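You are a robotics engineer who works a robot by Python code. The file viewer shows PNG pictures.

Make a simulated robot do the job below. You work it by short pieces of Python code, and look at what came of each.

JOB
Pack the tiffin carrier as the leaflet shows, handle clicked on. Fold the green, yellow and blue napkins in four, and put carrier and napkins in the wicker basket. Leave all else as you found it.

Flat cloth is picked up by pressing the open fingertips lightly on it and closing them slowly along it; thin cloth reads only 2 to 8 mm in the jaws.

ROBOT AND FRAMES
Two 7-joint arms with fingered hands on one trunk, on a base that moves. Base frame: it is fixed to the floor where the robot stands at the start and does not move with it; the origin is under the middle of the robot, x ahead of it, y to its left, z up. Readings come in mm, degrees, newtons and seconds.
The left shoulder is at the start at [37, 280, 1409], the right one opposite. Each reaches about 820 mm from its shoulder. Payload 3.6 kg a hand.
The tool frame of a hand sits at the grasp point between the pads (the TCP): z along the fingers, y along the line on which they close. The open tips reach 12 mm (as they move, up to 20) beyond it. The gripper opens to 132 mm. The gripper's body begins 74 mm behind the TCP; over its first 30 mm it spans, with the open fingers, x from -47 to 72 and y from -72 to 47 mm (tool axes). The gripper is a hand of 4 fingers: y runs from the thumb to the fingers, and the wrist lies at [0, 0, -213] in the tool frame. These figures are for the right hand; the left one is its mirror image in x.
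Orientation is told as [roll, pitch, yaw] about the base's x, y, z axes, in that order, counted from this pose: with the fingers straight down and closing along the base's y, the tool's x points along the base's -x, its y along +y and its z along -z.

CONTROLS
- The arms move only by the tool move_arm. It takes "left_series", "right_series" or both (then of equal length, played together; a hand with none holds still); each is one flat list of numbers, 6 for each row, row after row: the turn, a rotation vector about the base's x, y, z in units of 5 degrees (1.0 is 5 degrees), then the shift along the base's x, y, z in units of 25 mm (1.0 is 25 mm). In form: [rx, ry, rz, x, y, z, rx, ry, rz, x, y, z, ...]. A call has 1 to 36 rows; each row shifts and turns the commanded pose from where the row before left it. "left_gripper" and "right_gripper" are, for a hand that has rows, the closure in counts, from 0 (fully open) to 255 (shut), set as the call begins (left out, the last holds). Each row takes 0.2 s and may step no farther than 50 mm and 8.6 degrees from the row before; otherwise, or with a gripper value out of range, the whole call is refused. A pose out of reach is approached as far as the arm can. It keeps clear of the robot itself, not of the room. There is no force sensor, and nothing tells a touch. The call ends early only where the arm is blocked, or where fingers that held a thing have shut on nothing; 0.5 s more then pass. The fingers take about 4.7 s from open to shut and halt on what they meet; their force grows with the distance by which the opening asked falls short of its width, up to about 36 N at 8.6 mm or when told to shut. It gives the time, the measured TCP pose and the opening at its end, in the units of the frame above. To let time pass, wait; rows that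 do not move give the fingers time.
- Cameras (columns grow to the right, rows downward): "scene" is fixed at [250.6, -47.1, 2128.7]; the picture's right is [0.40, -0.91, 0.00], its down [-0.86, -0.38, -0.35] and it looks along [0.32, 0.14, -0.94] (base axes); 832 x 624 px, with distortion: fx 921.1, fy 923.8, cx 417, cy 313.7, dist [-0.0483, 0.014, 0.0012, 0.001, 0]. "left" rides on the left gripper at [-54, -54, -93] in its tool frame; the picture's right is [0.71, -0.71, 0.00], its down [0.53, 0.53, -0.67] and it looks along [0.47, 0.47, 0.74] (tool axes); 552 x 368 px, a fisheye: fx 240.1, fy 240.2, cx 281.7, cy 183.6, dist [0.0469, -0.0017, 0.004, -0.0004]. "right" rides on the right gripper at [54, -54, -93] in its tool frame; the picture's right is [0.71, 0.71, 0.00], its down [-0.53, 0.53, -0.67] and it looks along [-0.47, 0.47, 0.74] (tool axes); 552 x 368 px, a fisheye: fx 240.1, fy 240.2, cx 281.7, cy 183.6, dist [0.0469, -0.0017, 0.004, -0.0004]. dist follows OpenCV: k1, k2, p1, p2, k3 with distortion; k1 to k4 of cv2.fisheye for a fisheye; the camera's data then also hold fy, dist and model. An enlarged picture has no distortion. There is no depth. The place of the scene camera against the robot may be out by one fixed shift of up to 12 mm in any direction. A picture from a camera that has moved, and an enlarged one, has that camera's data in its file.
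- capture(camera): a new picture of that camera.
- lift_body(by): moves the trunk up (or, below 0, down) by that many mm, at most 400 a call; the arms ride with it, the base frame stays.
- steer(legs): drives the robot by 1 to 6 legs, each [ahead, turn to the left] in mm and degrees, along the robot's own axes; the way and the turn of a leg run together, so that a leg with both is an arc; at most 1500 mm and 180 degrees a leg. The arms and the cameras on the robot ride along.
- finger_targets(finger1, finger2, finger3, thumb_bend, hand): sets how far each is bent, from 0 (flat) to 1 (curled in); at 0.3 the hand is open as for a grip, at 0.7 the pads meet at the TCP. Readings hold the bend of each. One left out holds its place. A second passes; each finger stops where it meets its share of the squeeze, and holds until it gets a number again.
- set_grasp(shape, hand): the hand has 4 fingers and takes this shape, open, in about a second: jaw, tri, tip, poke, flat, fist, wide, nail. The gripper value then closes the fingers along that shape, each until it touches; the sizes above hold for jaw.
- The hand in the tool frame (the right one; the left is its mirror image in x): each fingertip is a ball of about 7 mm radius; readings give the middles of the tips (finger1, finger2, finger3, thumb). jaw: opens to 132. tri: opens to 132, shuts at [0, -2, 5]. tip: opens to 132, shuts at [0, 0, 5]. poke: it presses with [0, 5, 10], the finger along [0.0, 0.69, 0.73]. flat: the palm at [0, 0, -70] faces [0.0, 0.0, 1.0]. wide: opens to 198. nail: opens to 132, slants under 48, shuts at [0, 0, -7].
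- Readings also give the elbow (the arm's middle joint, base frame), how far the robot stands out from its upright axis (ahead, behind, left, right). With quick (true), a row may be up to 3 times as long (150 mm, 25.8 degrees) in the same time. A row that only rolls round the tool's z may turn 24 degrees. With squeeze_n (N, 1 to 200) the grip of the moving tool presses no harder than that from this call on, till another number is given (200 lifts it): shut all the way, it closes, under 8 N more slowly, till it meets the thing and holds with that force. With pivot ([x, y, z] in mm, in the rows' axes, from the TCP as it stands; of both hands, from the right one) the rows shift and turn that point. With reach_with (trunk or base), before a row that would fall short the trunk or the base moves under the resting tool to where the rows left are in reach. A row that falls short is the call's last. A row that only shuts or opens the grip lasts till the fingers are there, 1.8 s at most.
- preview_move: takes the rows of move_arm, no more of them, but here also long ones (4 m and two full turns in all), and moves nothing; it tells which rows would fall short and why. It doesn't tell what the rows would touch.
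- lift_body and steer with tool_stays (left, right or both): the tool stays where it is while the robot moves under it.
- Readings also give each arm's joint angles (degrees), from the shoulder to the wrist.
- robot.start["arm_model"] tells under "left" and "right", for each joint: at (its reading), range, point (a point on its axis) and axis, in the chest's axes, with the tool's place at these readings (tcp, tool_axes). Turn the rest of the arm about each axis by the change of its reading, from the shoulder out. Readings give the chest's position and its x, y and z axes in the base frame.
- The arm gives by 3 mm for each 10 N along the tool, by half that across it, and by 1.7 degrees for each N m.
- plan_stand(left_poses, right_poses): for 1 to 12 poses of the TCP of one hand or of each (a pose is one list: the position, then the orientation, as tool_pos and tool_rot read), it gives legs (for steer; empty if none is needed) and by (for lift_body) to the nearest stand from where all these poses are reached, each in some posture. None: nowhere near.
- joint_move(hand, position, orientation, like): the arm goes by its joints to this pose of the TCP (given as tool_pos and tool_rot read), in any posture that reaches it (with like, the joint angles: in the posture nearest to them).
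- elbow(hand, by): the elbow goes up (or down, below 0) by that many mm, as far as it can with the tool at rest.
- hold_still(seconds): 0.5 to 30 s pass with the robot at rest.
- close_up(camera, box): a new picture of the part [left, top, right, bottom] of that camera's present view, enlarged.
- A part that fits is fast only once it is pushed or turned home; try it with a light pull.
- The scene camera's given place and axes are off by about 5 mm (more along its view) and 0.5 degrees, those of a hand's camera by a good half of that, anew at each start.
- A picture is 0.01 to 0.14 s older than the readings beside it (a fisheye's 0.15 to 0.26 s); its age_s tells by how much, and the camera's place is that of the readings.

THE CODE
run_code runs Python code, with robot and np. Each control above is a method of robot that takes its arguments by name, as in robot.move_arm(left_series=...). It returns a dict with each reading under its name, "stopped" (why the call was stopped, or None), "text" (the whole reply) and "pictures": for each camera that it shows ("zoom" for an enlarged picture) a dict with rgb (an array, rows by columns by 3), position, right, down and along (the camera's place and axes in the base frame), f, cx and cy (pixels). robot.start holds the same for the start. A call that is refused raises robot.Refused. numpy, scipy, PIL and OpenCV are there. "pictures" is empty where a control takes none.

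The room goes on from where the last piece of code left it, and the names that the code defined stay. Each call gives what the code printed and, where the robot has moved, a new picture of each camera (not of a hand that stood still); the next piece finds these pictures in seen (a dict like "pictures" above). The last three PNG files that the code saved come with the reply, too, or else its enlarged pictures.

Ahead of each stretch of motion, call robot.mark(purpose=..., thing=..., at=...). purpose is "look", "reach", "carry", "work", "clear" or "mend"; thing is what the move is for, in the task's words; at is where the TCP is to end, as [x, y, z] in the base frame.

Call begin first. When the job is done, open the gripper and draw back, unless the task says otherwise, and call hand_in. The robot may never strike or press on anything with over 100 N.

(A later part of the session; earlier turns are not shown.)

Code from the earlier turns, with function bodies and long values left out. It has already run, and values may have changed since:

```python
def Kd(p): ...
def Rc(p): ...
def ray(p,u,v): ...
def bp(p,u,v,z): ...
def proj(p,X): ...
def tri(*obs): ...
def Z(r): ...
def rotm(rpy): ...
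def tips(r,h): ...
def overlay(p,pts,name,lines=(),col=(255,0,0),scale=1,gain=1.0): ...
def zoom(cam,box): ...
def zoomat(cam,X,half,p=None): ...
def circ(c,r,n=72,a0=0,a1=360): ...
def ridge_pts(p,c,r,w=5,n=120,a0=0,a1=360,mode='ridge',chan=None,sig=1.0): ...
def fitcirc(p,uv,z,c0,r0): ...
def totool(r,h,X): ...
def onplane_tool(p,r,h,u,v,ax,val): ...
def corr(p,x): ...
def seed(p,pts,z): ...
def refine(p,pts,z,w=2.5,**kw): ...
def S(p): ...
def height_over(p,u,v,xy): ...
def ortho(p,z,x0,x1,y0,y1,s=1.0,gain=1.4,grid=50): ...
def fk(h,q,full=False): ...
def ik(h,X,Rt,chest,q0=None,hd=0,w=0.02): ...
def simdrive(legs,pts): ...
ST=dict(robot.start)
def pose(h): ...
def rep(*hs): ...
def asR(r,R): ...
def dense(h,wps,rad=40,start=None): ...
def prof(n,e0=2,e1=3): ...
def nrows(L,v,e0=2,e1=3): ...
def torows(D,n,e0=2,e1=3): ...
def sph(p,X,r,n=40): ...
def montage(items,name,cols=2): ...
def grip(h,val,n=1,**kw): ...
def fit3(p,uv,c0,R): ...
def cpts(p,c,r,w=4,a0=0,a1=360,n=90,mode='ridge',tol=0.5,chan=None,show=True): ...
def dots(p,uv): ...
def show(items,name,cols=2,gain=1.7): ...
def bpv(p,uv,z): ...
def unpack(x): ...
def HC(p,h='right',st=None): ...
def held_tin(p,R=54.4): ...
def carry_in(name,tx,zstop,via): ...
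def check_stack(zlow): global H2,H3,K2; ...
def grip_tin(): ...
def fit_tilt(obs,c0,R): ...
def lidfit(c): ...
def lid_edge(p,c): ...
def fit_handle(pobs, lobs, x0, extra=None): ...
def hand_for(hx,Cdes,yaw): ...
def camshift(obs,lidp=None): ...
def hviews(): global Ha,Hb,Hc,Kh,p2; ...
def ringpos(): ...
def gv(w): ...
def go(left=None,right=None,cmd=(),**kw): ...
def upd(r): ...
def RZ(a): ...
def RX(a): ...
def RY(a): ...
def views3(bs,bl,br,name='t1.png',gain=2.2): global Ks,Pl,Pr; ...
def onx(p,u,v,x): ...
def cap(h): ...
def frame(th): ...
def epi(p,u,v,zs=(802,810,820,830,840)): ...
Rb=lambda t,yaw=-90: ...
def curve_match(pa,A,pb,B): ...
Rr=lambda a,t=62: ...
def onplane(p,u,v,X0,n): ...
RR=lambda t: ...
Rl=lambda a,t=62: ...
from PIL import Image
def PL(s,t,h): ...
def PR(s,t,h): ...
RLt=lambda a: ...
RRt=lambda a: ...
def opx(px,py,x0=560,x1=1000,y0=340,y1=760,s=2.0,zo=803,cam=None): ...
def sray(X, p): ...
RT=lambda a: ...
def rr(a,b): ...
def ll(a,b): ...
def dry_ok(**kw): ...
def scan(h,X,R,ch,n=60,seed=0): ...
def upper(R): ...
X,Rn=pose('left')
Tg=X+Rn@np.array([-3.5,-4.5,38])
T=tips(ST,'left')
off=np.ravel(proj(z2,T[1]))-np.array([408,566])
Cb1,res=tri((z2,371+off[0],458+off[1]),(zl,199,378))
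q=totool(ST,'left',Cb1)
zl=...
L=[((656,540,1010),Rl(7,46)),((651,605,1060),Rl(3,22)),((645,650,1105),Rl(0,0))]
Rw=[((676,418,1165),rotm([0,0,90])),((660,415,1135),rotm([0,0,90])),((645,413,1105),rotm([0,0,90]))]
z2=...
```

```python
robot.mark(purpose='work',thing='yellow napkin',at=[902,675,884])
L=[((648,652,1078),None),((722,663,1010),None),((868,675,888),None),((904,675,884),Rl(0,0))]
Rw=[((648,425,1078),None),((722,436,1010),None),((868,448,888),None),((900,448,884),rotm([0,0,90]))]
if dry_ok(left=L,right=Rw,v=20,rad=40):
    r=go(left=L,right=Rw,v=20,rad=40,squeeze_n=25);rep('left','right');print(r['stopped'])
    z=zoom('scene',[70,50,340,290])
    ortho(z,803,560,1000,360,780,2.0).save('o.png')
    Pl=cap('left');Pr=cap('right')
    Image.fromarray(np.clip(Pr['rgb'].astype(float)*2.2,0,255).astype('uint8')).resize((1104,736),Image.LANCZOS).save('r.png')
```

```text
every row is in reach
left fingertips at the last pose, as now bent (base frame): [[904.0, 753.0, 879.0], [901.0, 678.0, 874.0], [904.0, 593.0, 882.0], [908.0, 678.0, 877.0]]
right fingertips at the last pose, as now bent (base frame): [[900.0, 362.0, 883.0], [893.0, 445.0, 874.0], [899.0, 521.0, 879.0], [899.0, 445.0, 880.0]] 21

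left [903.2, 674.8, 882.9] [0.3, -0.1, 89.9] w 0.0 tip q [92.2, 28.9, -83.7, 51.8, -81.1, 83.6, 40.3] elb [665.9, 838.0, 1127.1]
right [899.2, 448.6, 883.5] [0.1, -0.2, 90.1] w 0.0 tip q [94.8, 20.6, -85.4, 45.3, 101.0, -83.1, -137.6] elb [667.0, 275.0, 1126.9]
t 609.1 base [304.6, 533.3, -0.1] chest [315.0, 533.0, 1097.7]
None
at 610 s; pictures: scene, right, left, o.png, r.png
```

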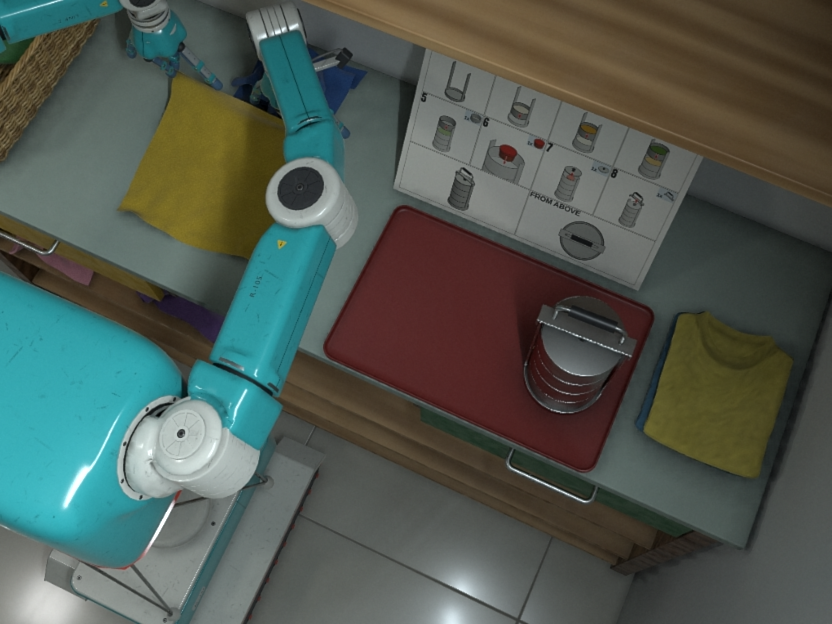

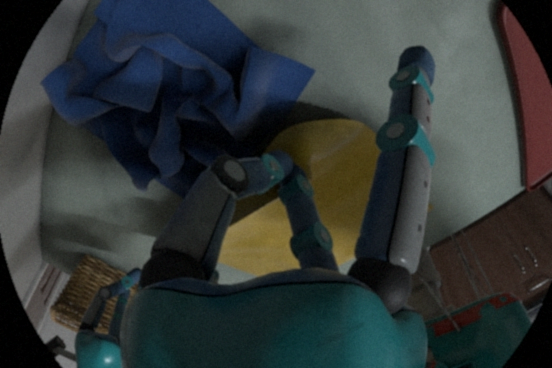

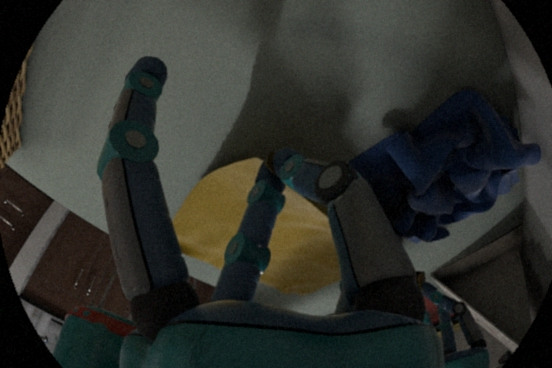

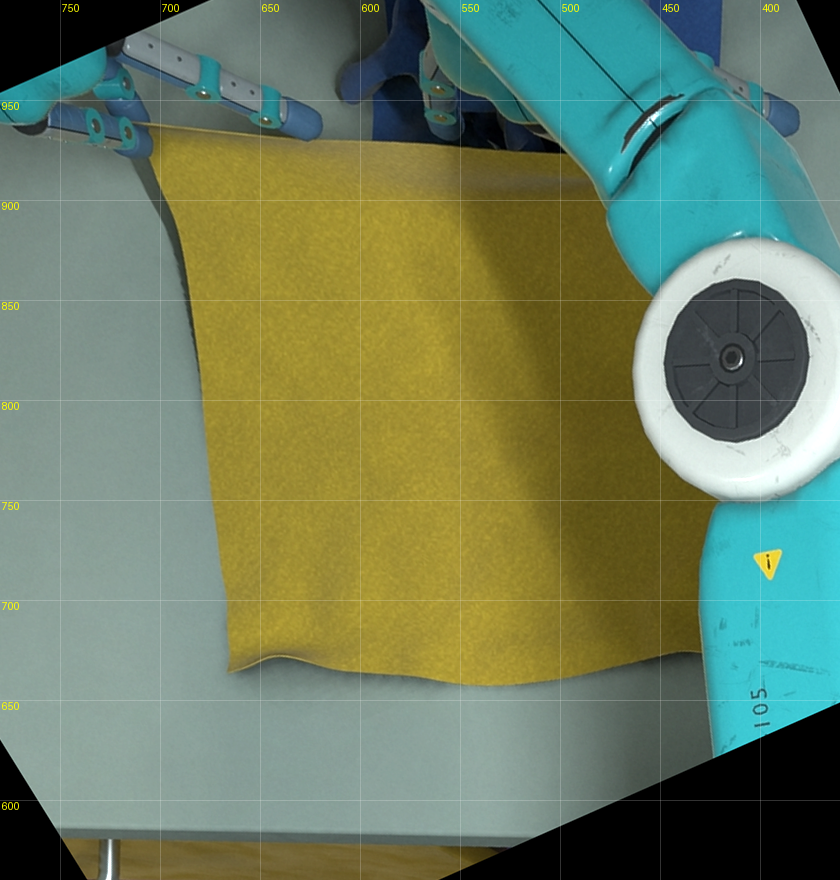

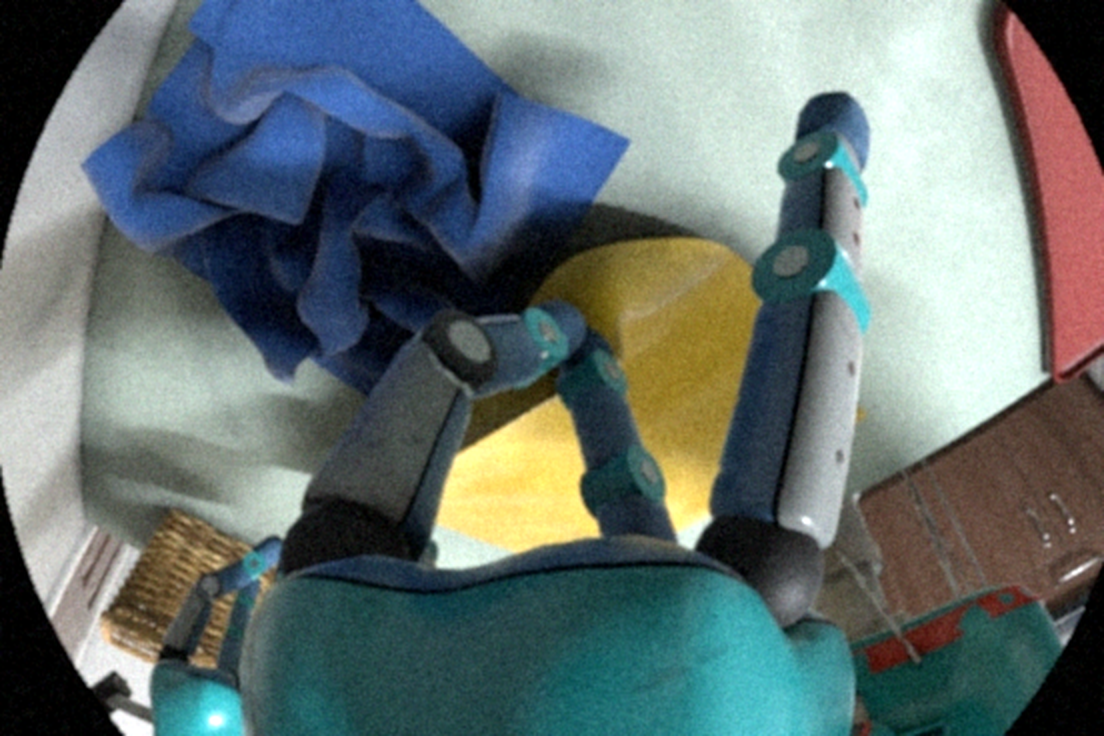

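```python
print(bp(Pr,864/2,412/2,804),bp(Pr,864/2,412/2,812))
ortho(Pl,803,620,950,360,720,2.5,gain=2.2).save('o.png')
ortho(Pr,803,620,950,360,720,2.5,gain=2.2).save('o2.png')
```

```text
[686.9 403.2 804. ] [699.1 402.8 812. ]
at 610 s; pictures: o.png, o2.png
```

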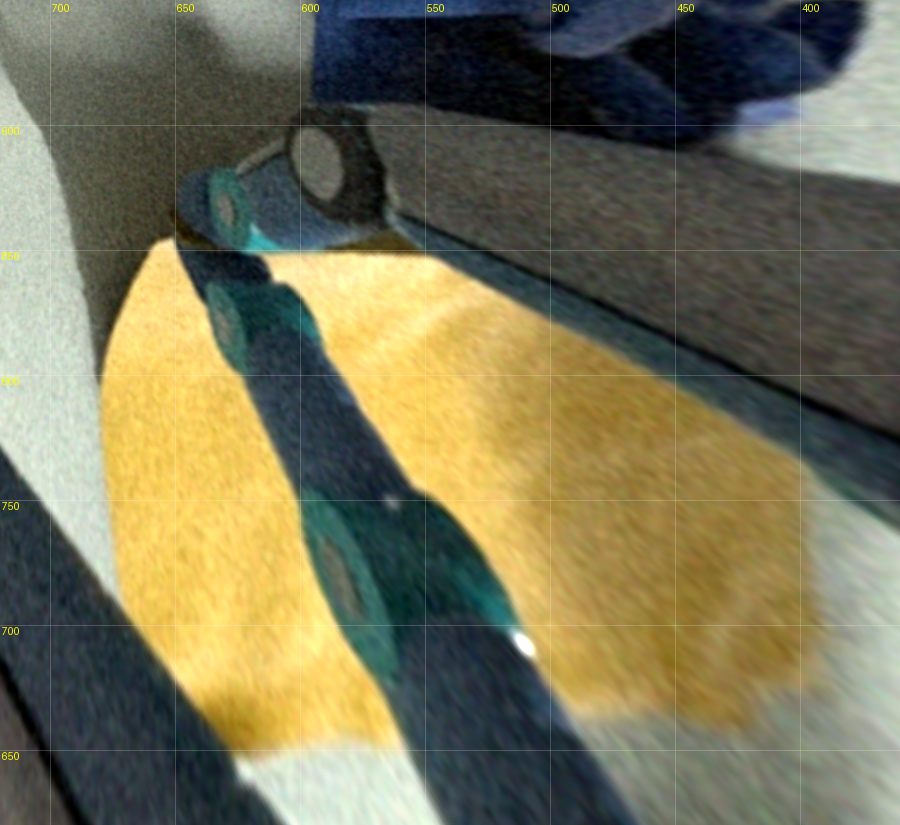

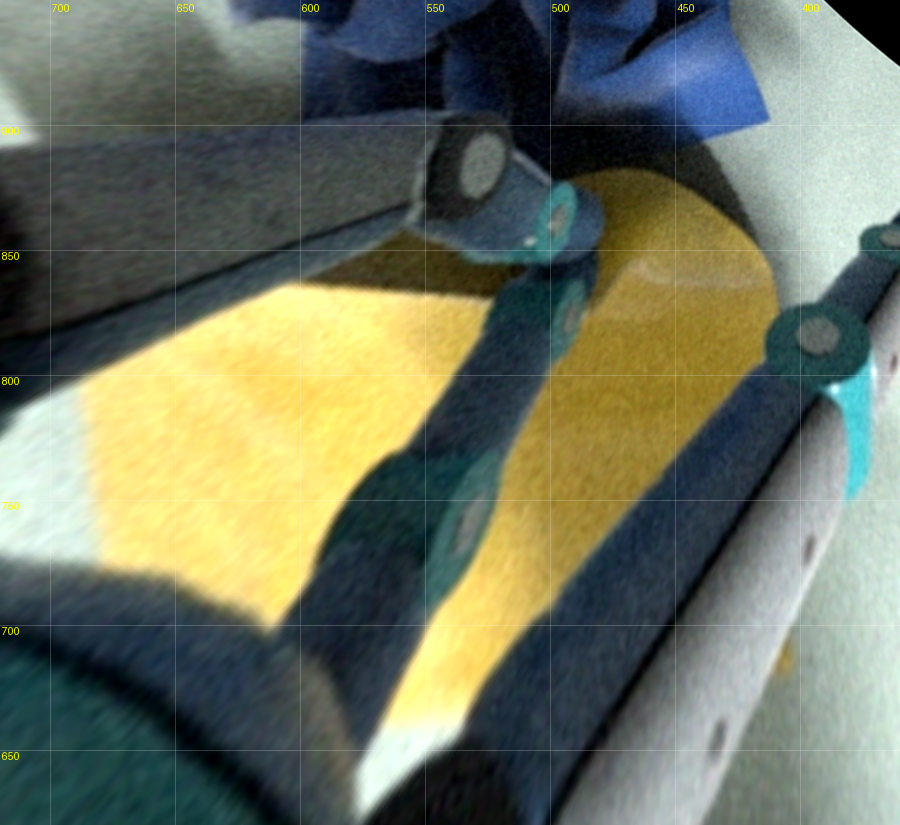

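```python
CL=np.array([665.,668,803]);CR=np.array([681.,402,803]);th=4.0
u,v=frame(th)
RLt=lambda a:RZ(th)@RY(-a)@rotm([0,0,90]); RRt=RLt
L=[(PL(192,14,106),RLt(3)),(PL(137,17,117),RLt(9)),(PL(82,21,98),RLt(15)),(PL(46,24,66),RLt(19)),(PL(30,25,44),RLt(20))]
Rr_=[(PR(182,27,102),RRt(3)),(PR(132,24,112),RRt(9)),(PR(80,20,95),RRt(15)),(PR(46,17,66),RRt(19)),(PR(30,15.5,44),RRt(20))]
for a,b in zip(L,Rr_): print(a[0].round(),b[0].round(),np.linalg.norm(a[0]-b[0]).round())
robot.mark(purpose='work',thing='yellow napkin',at=L[-1][0].round().tolist())
if dry_ok(left=L,right=Rr_,v=16,rad=30):
    r=go(left=L,right=Rr_,v=16,rad=30,squeeze_n=25)
    rep('left','right');print(r['stopped'])
    z=zoom('scene',[70,80,330,300])
    ortho(z,803,560,1000,340,760,2.0).save('o.png')
    Pl=cap('left');Pr=cap('right')
    ortho(Pl,804,620,850,370,710,3.0,gain=2.0).save('l.png')
    ortho(Pr,804,620,850,370,710,3.0,gain=2.0).save('r.png')
```

```text
[858. 667. 909.] [861. 442. 905.] 226.0
[803. 661. 920.] [811. 435. 915.] 226.0
[748. 653. 901.] [759. 428. 898.] 226.0
[713. 647. 869.] [726. 422. 869.] 225.0
[697. 645. 847.] [710. 420. 847.] 226.0
every row is in reach
left fingertips at the last pose, as now bent (base frame): [[694.0, 723.0, 843.0], [698.0, 648.0, 837.0], [704.0, 564.0, 846.0], [704.0, 649.0, 842.0]]
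right fingertips at the last pose, as now bent (base frame): [[716.0, 333.0, 847.0], [707.0, 416.0, 835.0], [706.0, 492.0, 843.0], [711.0, 416.0, 843.0]] 18

left [698.2, 646.0, 847.4] [-20.1, -0.1, 93.7] w 0.0 tip q [92.7, 43.3, -93.2, 126.0, -115.2, 77.0, 110.8] elb [649.0, 912.1, 1147.0]
right [710.0, 419.0, 848.0] [-20.1, -0.3, 94.0] w 0.0 tip q [95.0, 45.6, -96.3, 125.1, 64.9, -70.2, -78.0] elb [644.9, 146.0, 1160.9]
t 613.9 base [304.6, 533.3, -0.1] chest [314.8, 533.0, 1097.5]
None
at 614 s; pictures: scene, right, left, o.png, l.png, r.png
```

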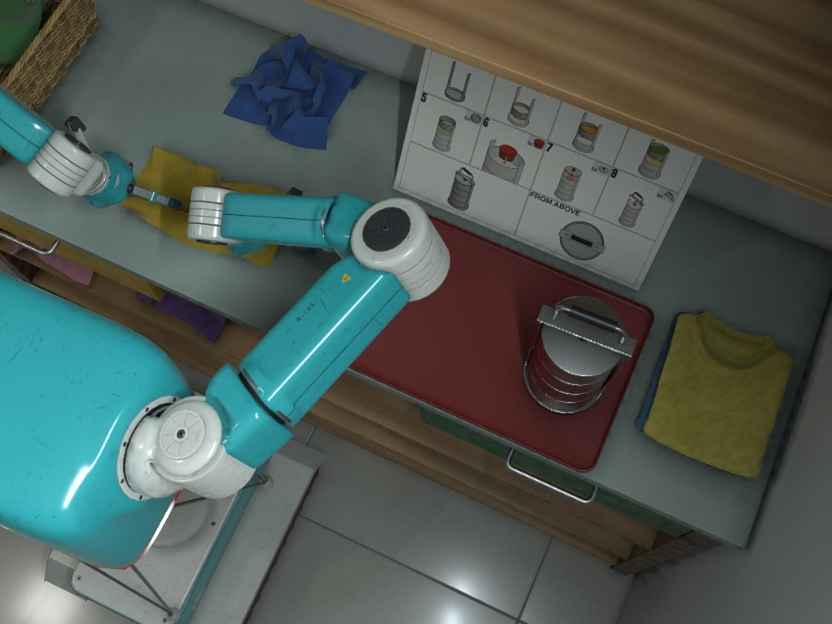

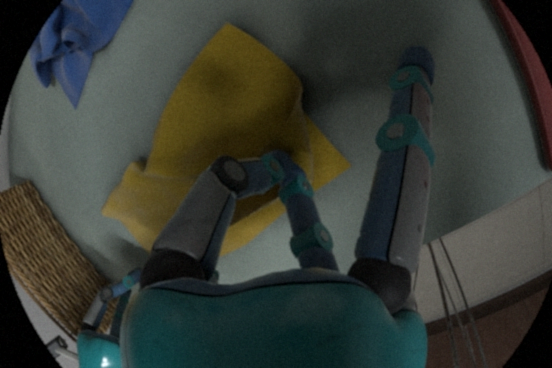

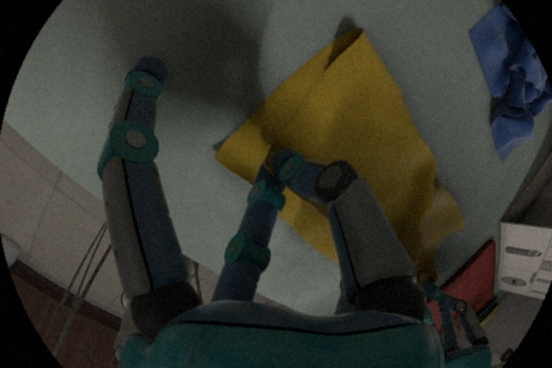

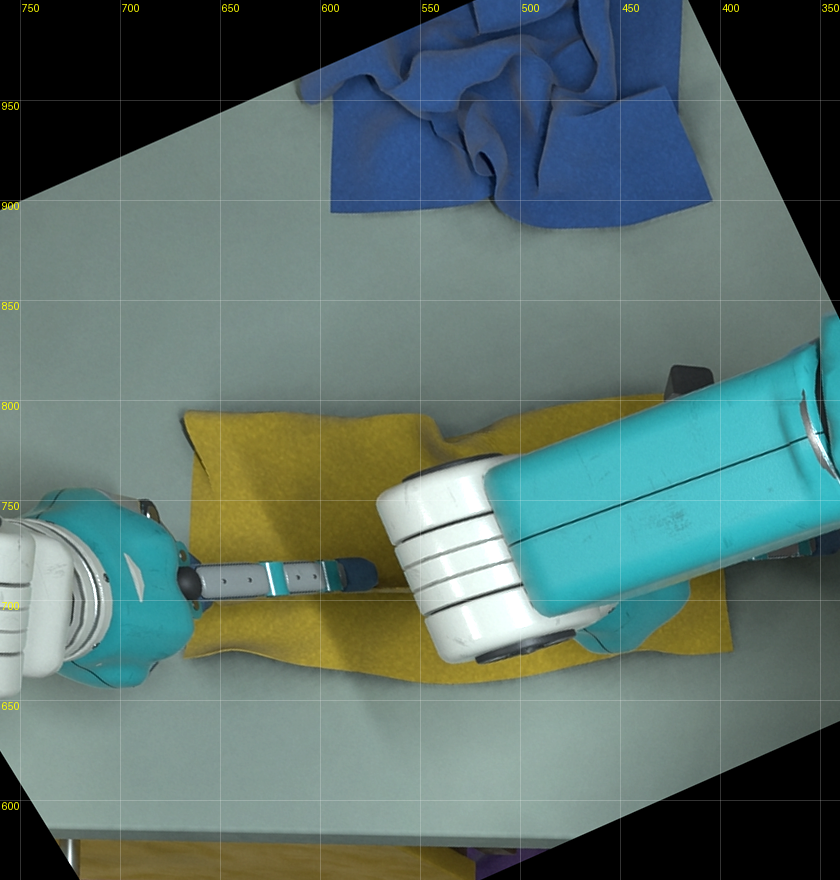

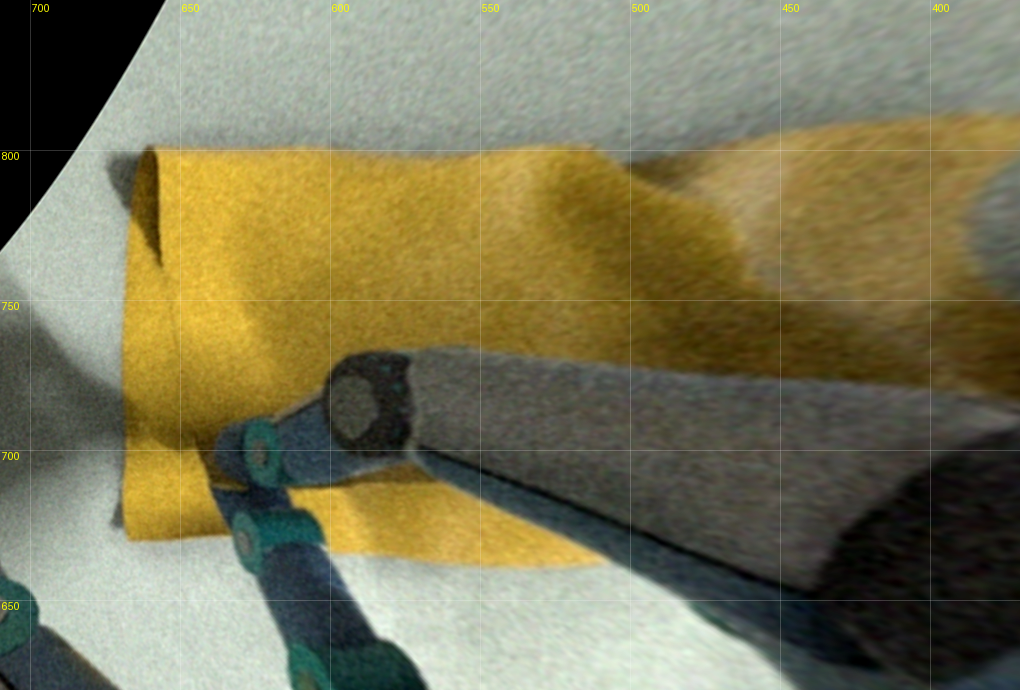

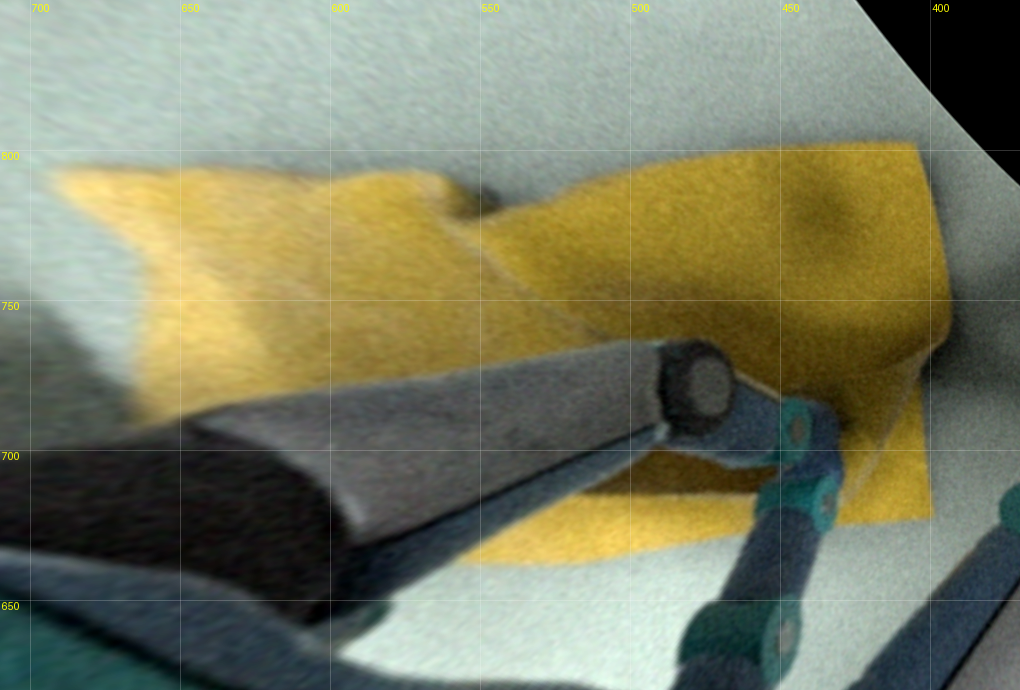

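```python
robot.mark(purpose='work',thing='yellow napkin',at=[684,646,824])
r=go(left=[((687,646,836),None),((684,646,824),None)],right=[((695,418,836),None),((691,417,824),None)],v=10,squeeze_n=25)
rep('left','right')
z=zoom('scene',[70,80,330,300])
ortho(z,803,600,880,340,760,2.5).save('o.png')
Pl=cap('left');Pr=cap('right')
Image.fromarray(np.clip(Pl['rgb'].astype(float)*2.2,0,255).astype('uint8')).resize((1104,736),Image.LANCZOS).save('l.png')
Image.fromarray(np.clip(Pr['rgb'].astype(float)*2.2,0,255).astype('uint8')).resize((1104,736),Image.LANCZOS).save('r.png')
```

```text
left [684.1, 645.5, 824.2] [-20.1, -0.1, 93.7] w 0.0 tip q [89.9, 41.4, -94.9, 127.3, -119.6, 77.6, 114.2] elb [652.1, 908.0, 1129.1]
right [691.1, 417.6, 824.7] [-20.1, -0.3, 94.0] w 0.0 tip q [92.2, 44.1, -98.1, 127.7, 59.5, -71.1, -73.3] elb [647.8, 148.1, 1143.0]
t 615.4 base [304.6, 533.3, -0.1] chest [314.7, 533.0, 1097.5]
at 615 s; pictures: scene, right, left, o.png, l.png, r.png
```

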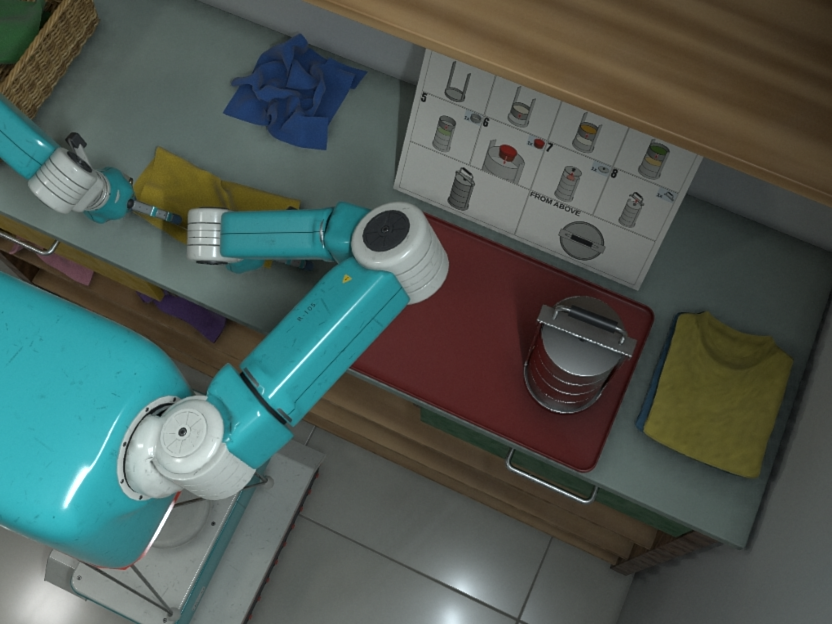

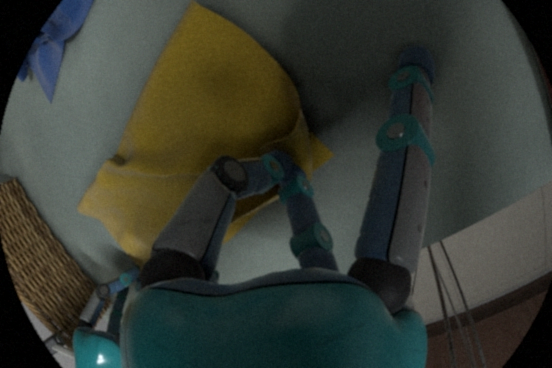

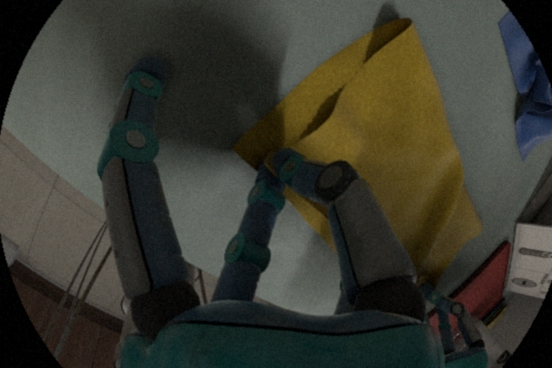

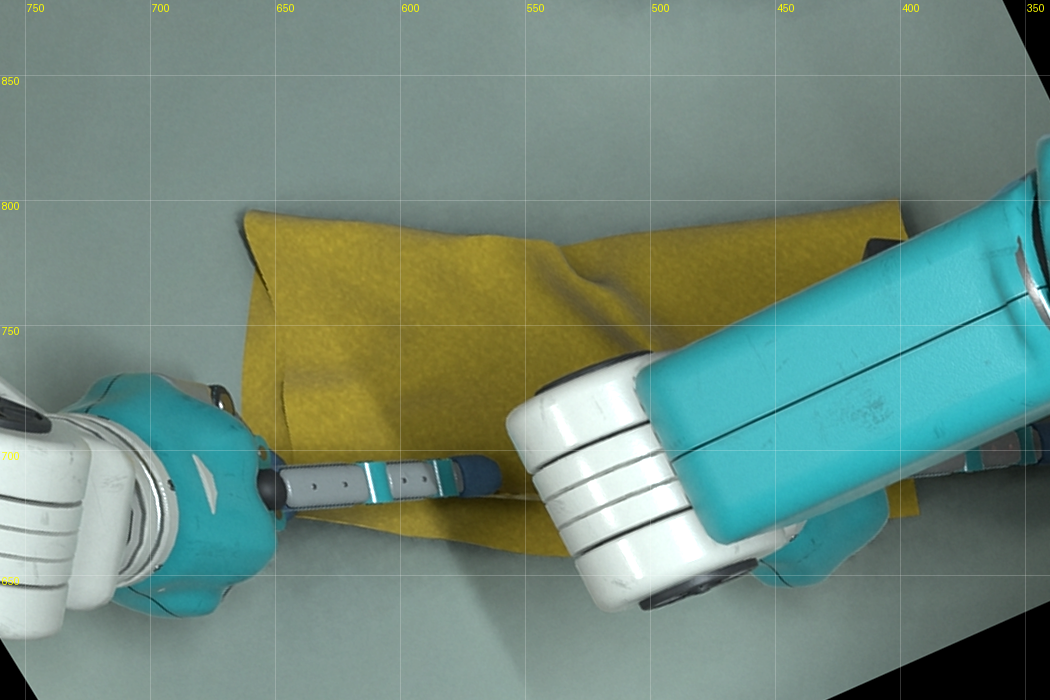

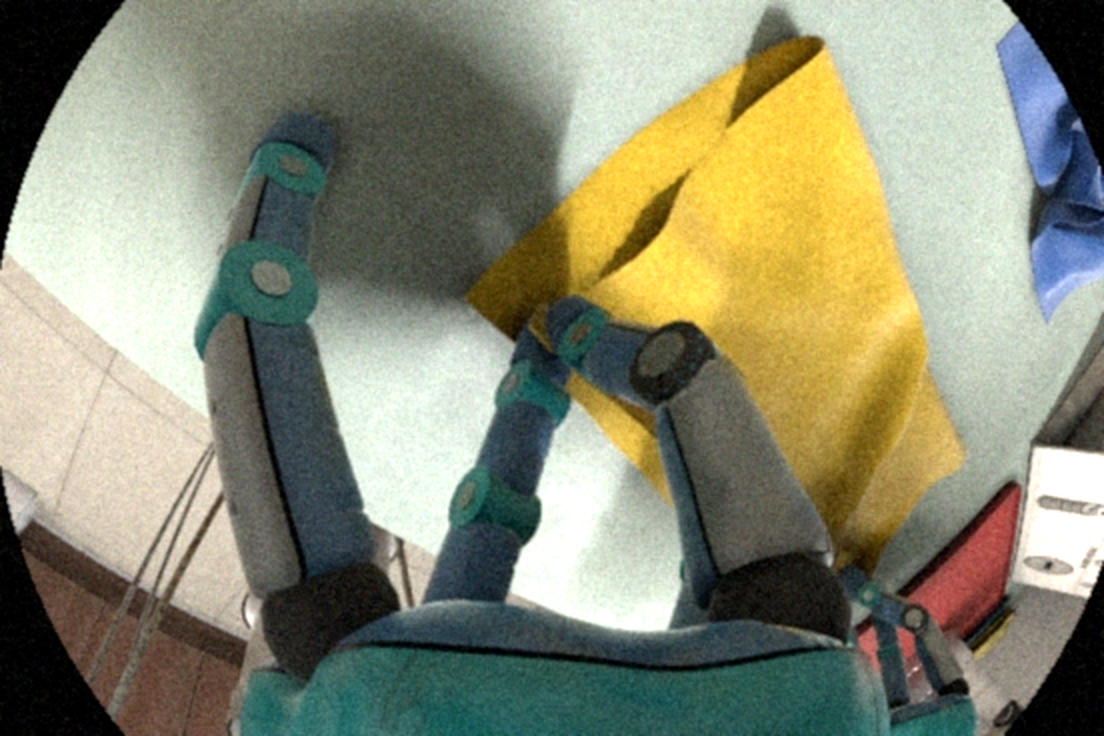

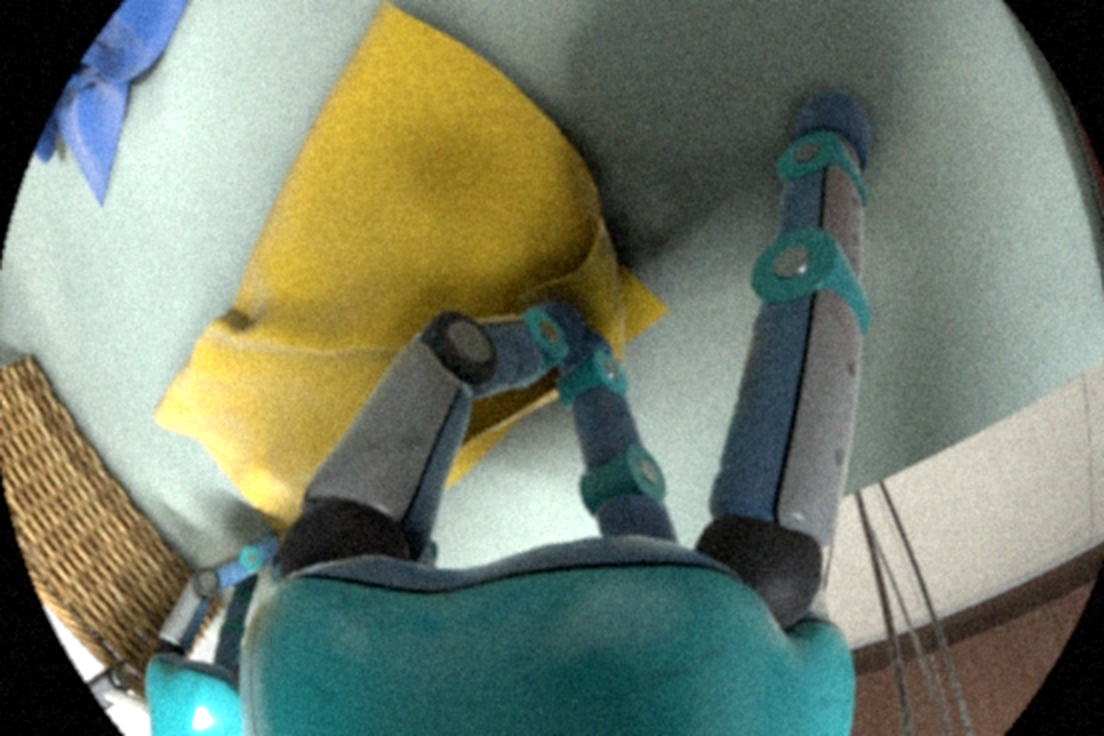

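```python
r=go(left=[((686,652,824),None)],right=[((693,423.5,824),None)],v=8,squeeze_n=25)
robot.mark(purpose='clear',thing='yellow napkin',at=[725,640,880])
r=robot.move_arm(left_series=[0]*6,right_series=[0]*6,left_gripper=201,right_gripper=201);upd(r)
r=go(left=[((664,651,827),None),((658,652,848),None),((680,660,885),RZ(-20)@RLt(10)),((720,665,895),rotm([0,0,35]))],
     right=[((671,421,827),None),((665,418,848),None),((680,380,895),RZ(-15)@RRt(10)),((715,290,950),rotm([0,0,40]))],v=18,rad=20)
rep('left','right')
z=zoom('scene',[70,80,330,300])
ortho(z,803,620,850,370,710,3.0).save('o.png')
Pl=cap('left');Pr=cap('right')
ortho(Pl,804,620,850,370,710,3.0,gain=2.0).save('l.png')
```

```text
left [720.3, 664.4, 895.3] [0.0, 0.2, 35.3] w 29.8 tip q [96.1, 49.1, -87.6, 109.9, -82.4, 76.0, 23.9] elb [636.1, 933.9, 1175.0]
right [715.3, 289.9, 949.6] [-0.1, 0.1, 40.1] w 28.6 tip q [100.0, 70.4, -88.8, 117.0, 104.4, -78.8, -65.6] elb [566.0, 46.1, 1212.9]
t 622.7 base [304.6, 533.3, -0.1] chest [314.7, 533.0, 1097.5]
at 623 s; pictures: scene, right, left, o.png, l.png
```

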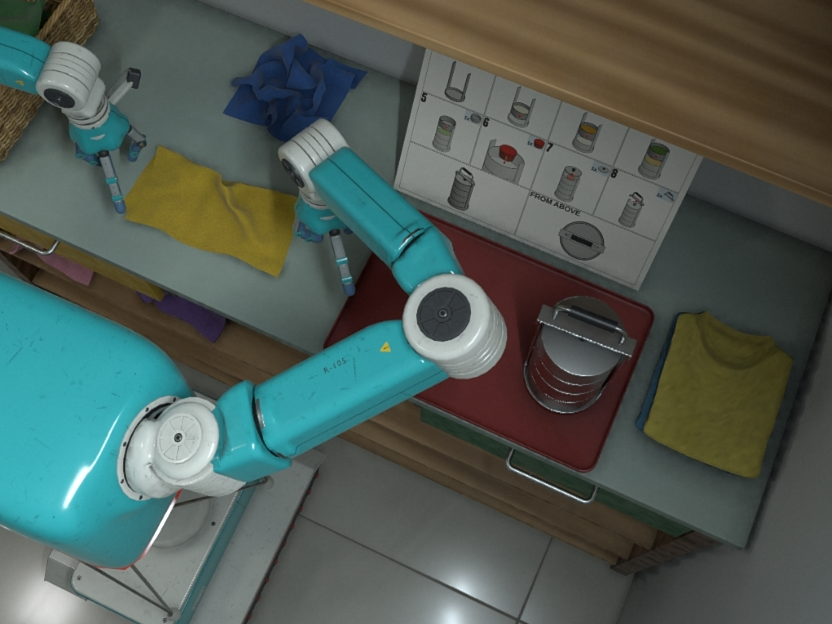

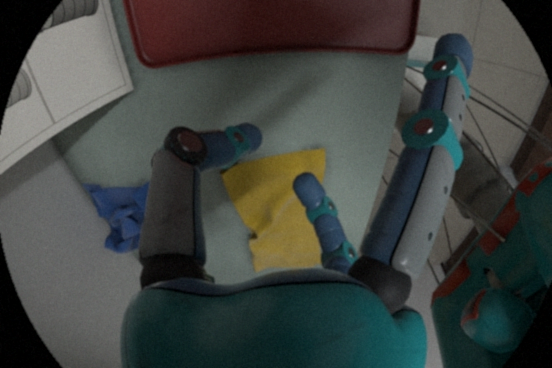

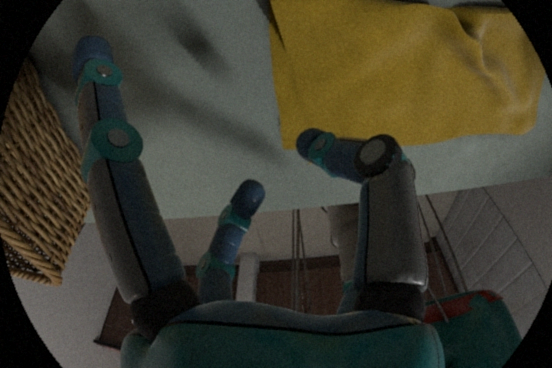

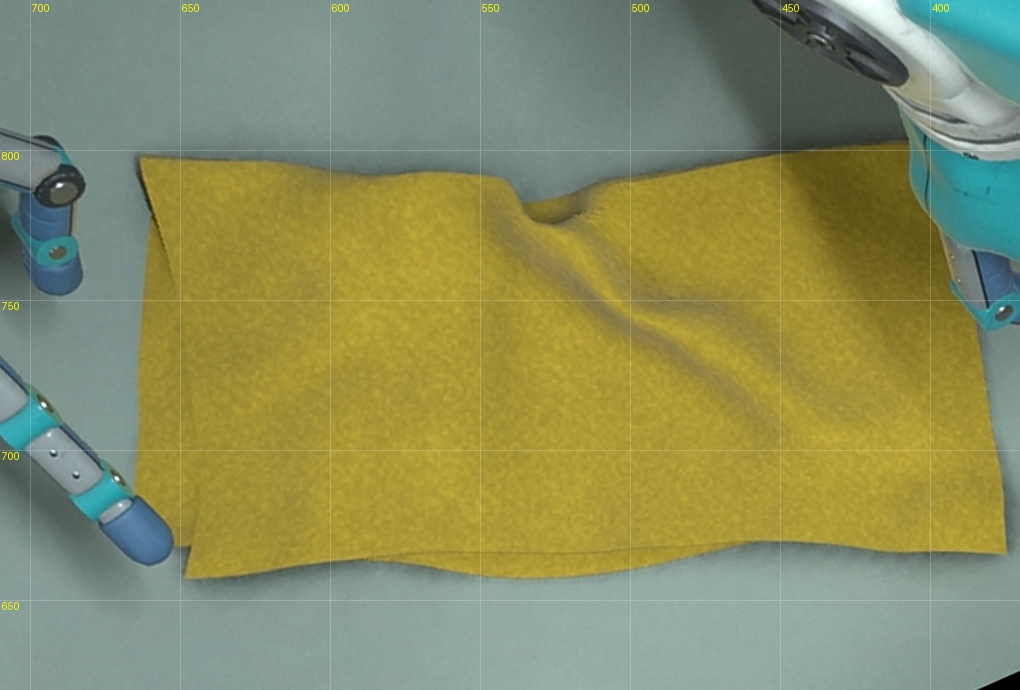

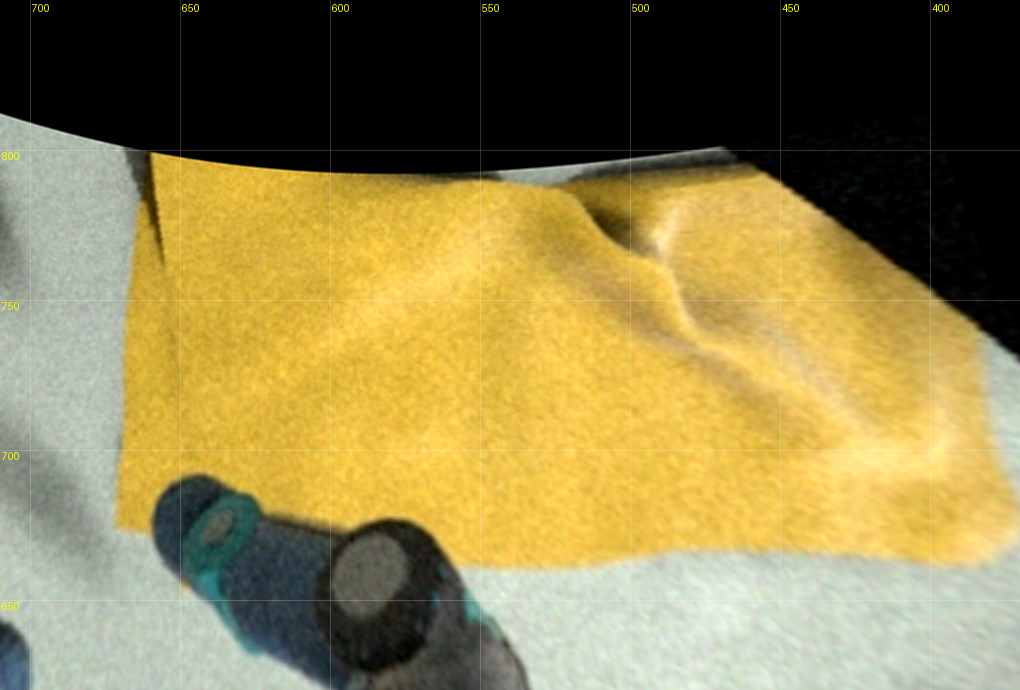

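```python
robot.mark(purpose='reach',thing='yellow napkin',at=[735,640,812])
r=go(left=[((732,643,850),rotm([0,0,6])),((735,640,824),rotm([0,0,0]))],lg=gv(36),v=18,rad=20)
rep('left');print(tips(ST,'left'))
Pl=cap('left')
ortho(Pl,803,660,800,600,700,6.0,gain=2.0,grid=10).save('o2.png')
```

```text
left [734.2, 639.9, 823.2] [-0.2, 0.0, 0.0] w 37.4 tip q [90.1, 40.8, -91.2, 102.4, -89.6, 71.2, -10.9] elb [653.0, 903.9, 1129.0]
t 625.7 base [304.6, 533.3, -0.1] chest [314.9, 532.9, 1096.6]
[[830.3 640.7 832.1]
 [733.8 664.9 818.3]
 [642.3 640.2 829. ]
 [733.7 614.8 817.5]]
at 626 s; pictures: scene, left, o2.png
```

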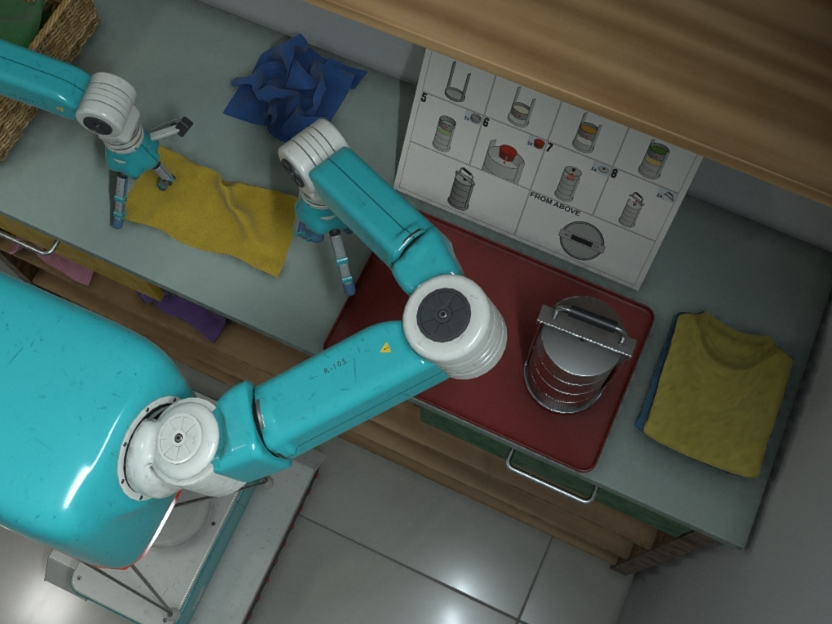

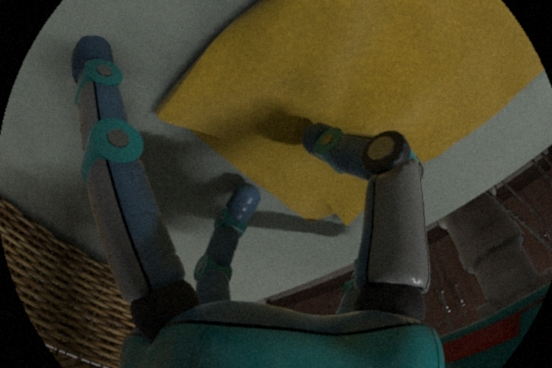

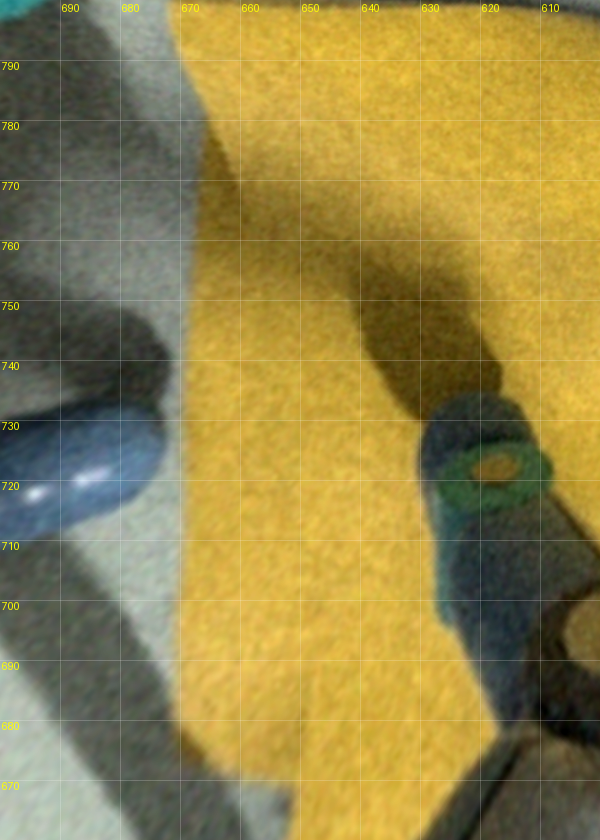

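```python
r=go(left=[((734.5,640,812.3),rotm([0,0,0]))],v=6,squeeze_n=25);rep('left');print(tips(ST,'left'))
robot.mark(purpose='work',thing='yellow napkin',at=[734,575,878])
rows=[]
for i in range(8): rows+=[0,0,0,0,-2.4/25,0]
r=robot.move_arm(left_series=rows,left_gripper=255,squeeze_n=25);upd(r);rep('left');print(r['stopped'],tips(ST,'left'))
zz=zoom('left',[150,40,400,260]);Image.fromarray(np.clip(zz['rgb'].astype(float)*2.2,0,255).astype('uint8')).resize((828,828),Image.LANCZOS).save('z.png')
z=zoom('scene',[100,130,220,240]);Image.fromarray(np.clip(z['rgb'].astype(float)*1.5,0,255).astype('uint8')).save('s.png')
```

```text
left [734.4, 639.8, 815.5] [-0.2, -0.1, 0.1] w 37.7 tip q [89.4, 40.3, -91.6, 102.0, -90.5, 70.6, -10.8] elb [653.9, 902.0, 1125.0]
t 626.8 base [304.6, 533.3, -0.1] chest [314.4, 533.0, 1096.7]
[[830.5 640.8 824.6]
 [734.  664.8 810.6]
 [642.5 640.  821.1]
 [733.9 616.7 809.9]]
left [734.7, 621.4, 814.2] [-0.2, 0.0, 0.1] w 10.3 tip q [89.8, 37.1, -91.3, 99.7, -90.2, 71.1, -9.8] elb [659.1, 885.0, 1121.0]
t 628.9 base [304.6, 533.3, -0.1] chest [314.6, 533.1, 1096.6]
None [[811.  622.  810.4]
 [734.  626.2 813.8]
 [660.1 621.3 810. ]
 [735.9 614.2 811. ]]
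at 629 s; pictures: scene, left, z.png, s.png
```

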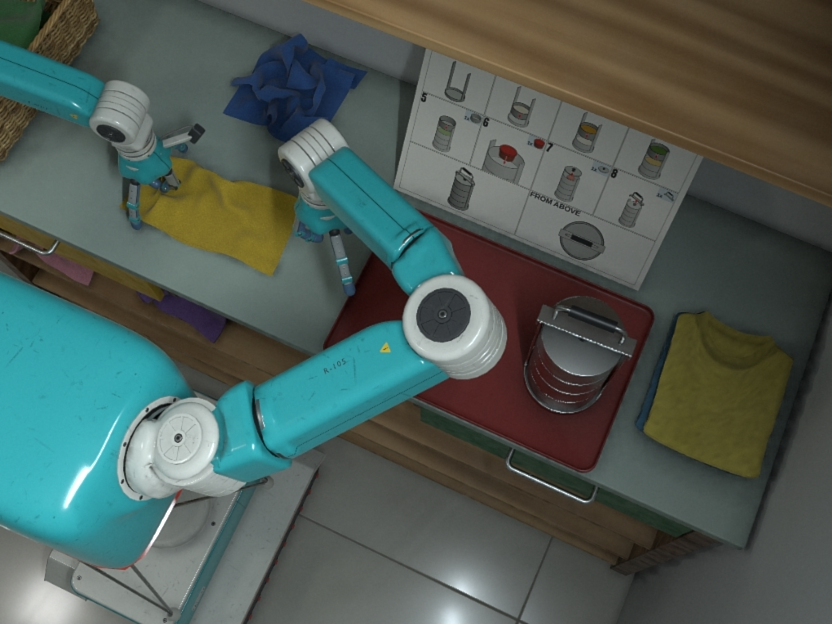

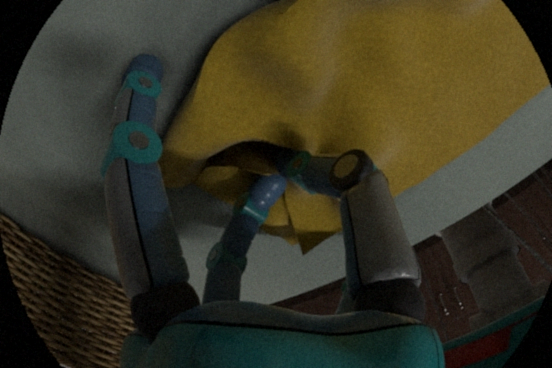

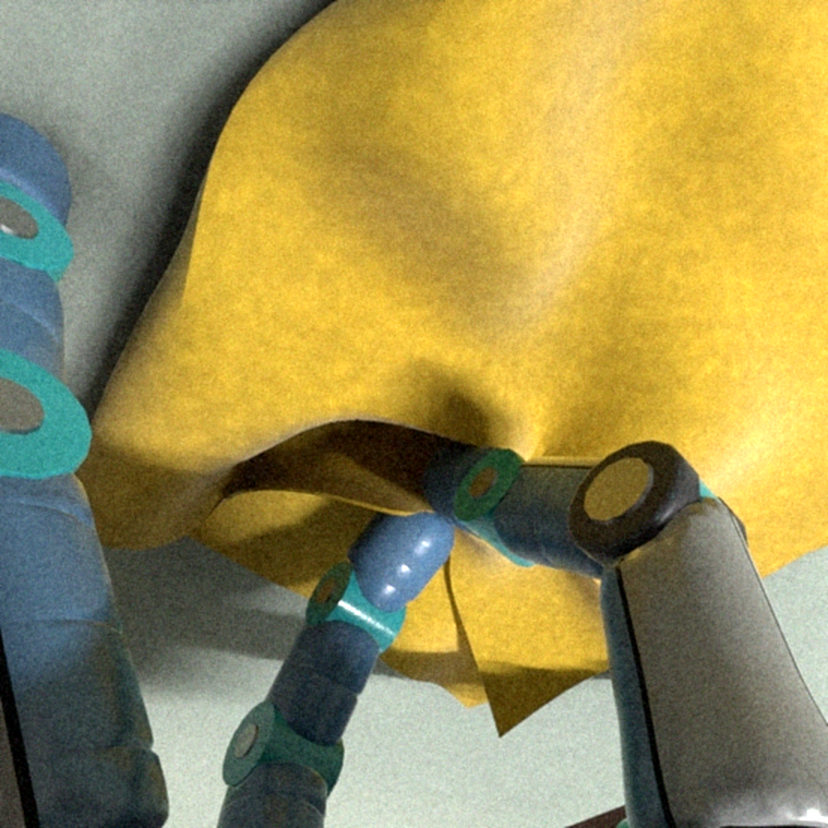

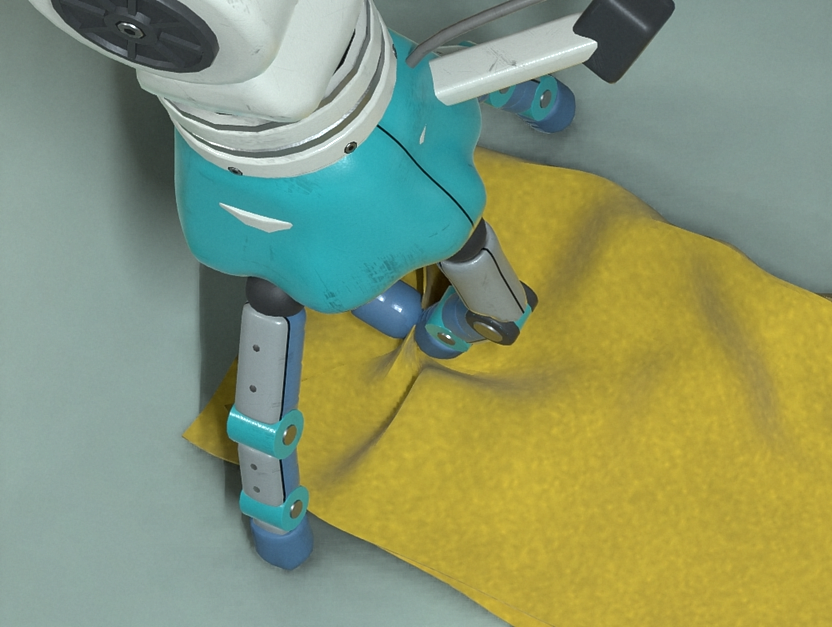

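```python
k=552/828
for p in [(200,545),(250,572),(305,597),(385,668),(440,685),(472,707),(500,737),(450,590),(250,492),(330,497)]: print(p,bp(zz,p[0]*k,p[1]*k,803).round(),bp(zz,p[0]*k,p[1]*k,815).round())
z3=zoom('left',[190,130,330,270]);Image.fromarray(np.clip(z3['rgb'].astype(float)*3.2,0,255).astype('uint8')).resize((828,828),Image.LANCZOS).save('z.png')
z=zoom('scene',[70,80,330,300])
ortho(z,803,620,850,370,710,3.0).save('o.png')
z4=zoom('scene',[140,168,185,202]);Image.fromarray(np.clip(z4['rgb'].astype(float)*1.8,0,255).astype('uint8')).save('s.png')
```

```text
(200, 545) [757. 673. 803.] [761. 661. 815.]
(250, 572) [745. 672. 803.] [750. 660. 815.]
(305, 597) [731. 670. 803.] [738. 658. 815.]
(385, 668) [699. 677. 803.] [709. 665. 815.]
(440, 685) [684. 672. 803.] [696. 660. 815.]
(472, 707) [670. 673. 803.] [683. 661. 815.]
(500, 737) [652. 678. 803.] [668. 665. 815.]
(450, 590) [709. 644. 803.] [718. 635. 815.]
(250, 492) [758. 653. 803.] [762. 643. 815.]
(330, 497) [746. 642. 803.] [751. 634. 815.]
at 629 s; pictures: z.png, o.png, s.png
```

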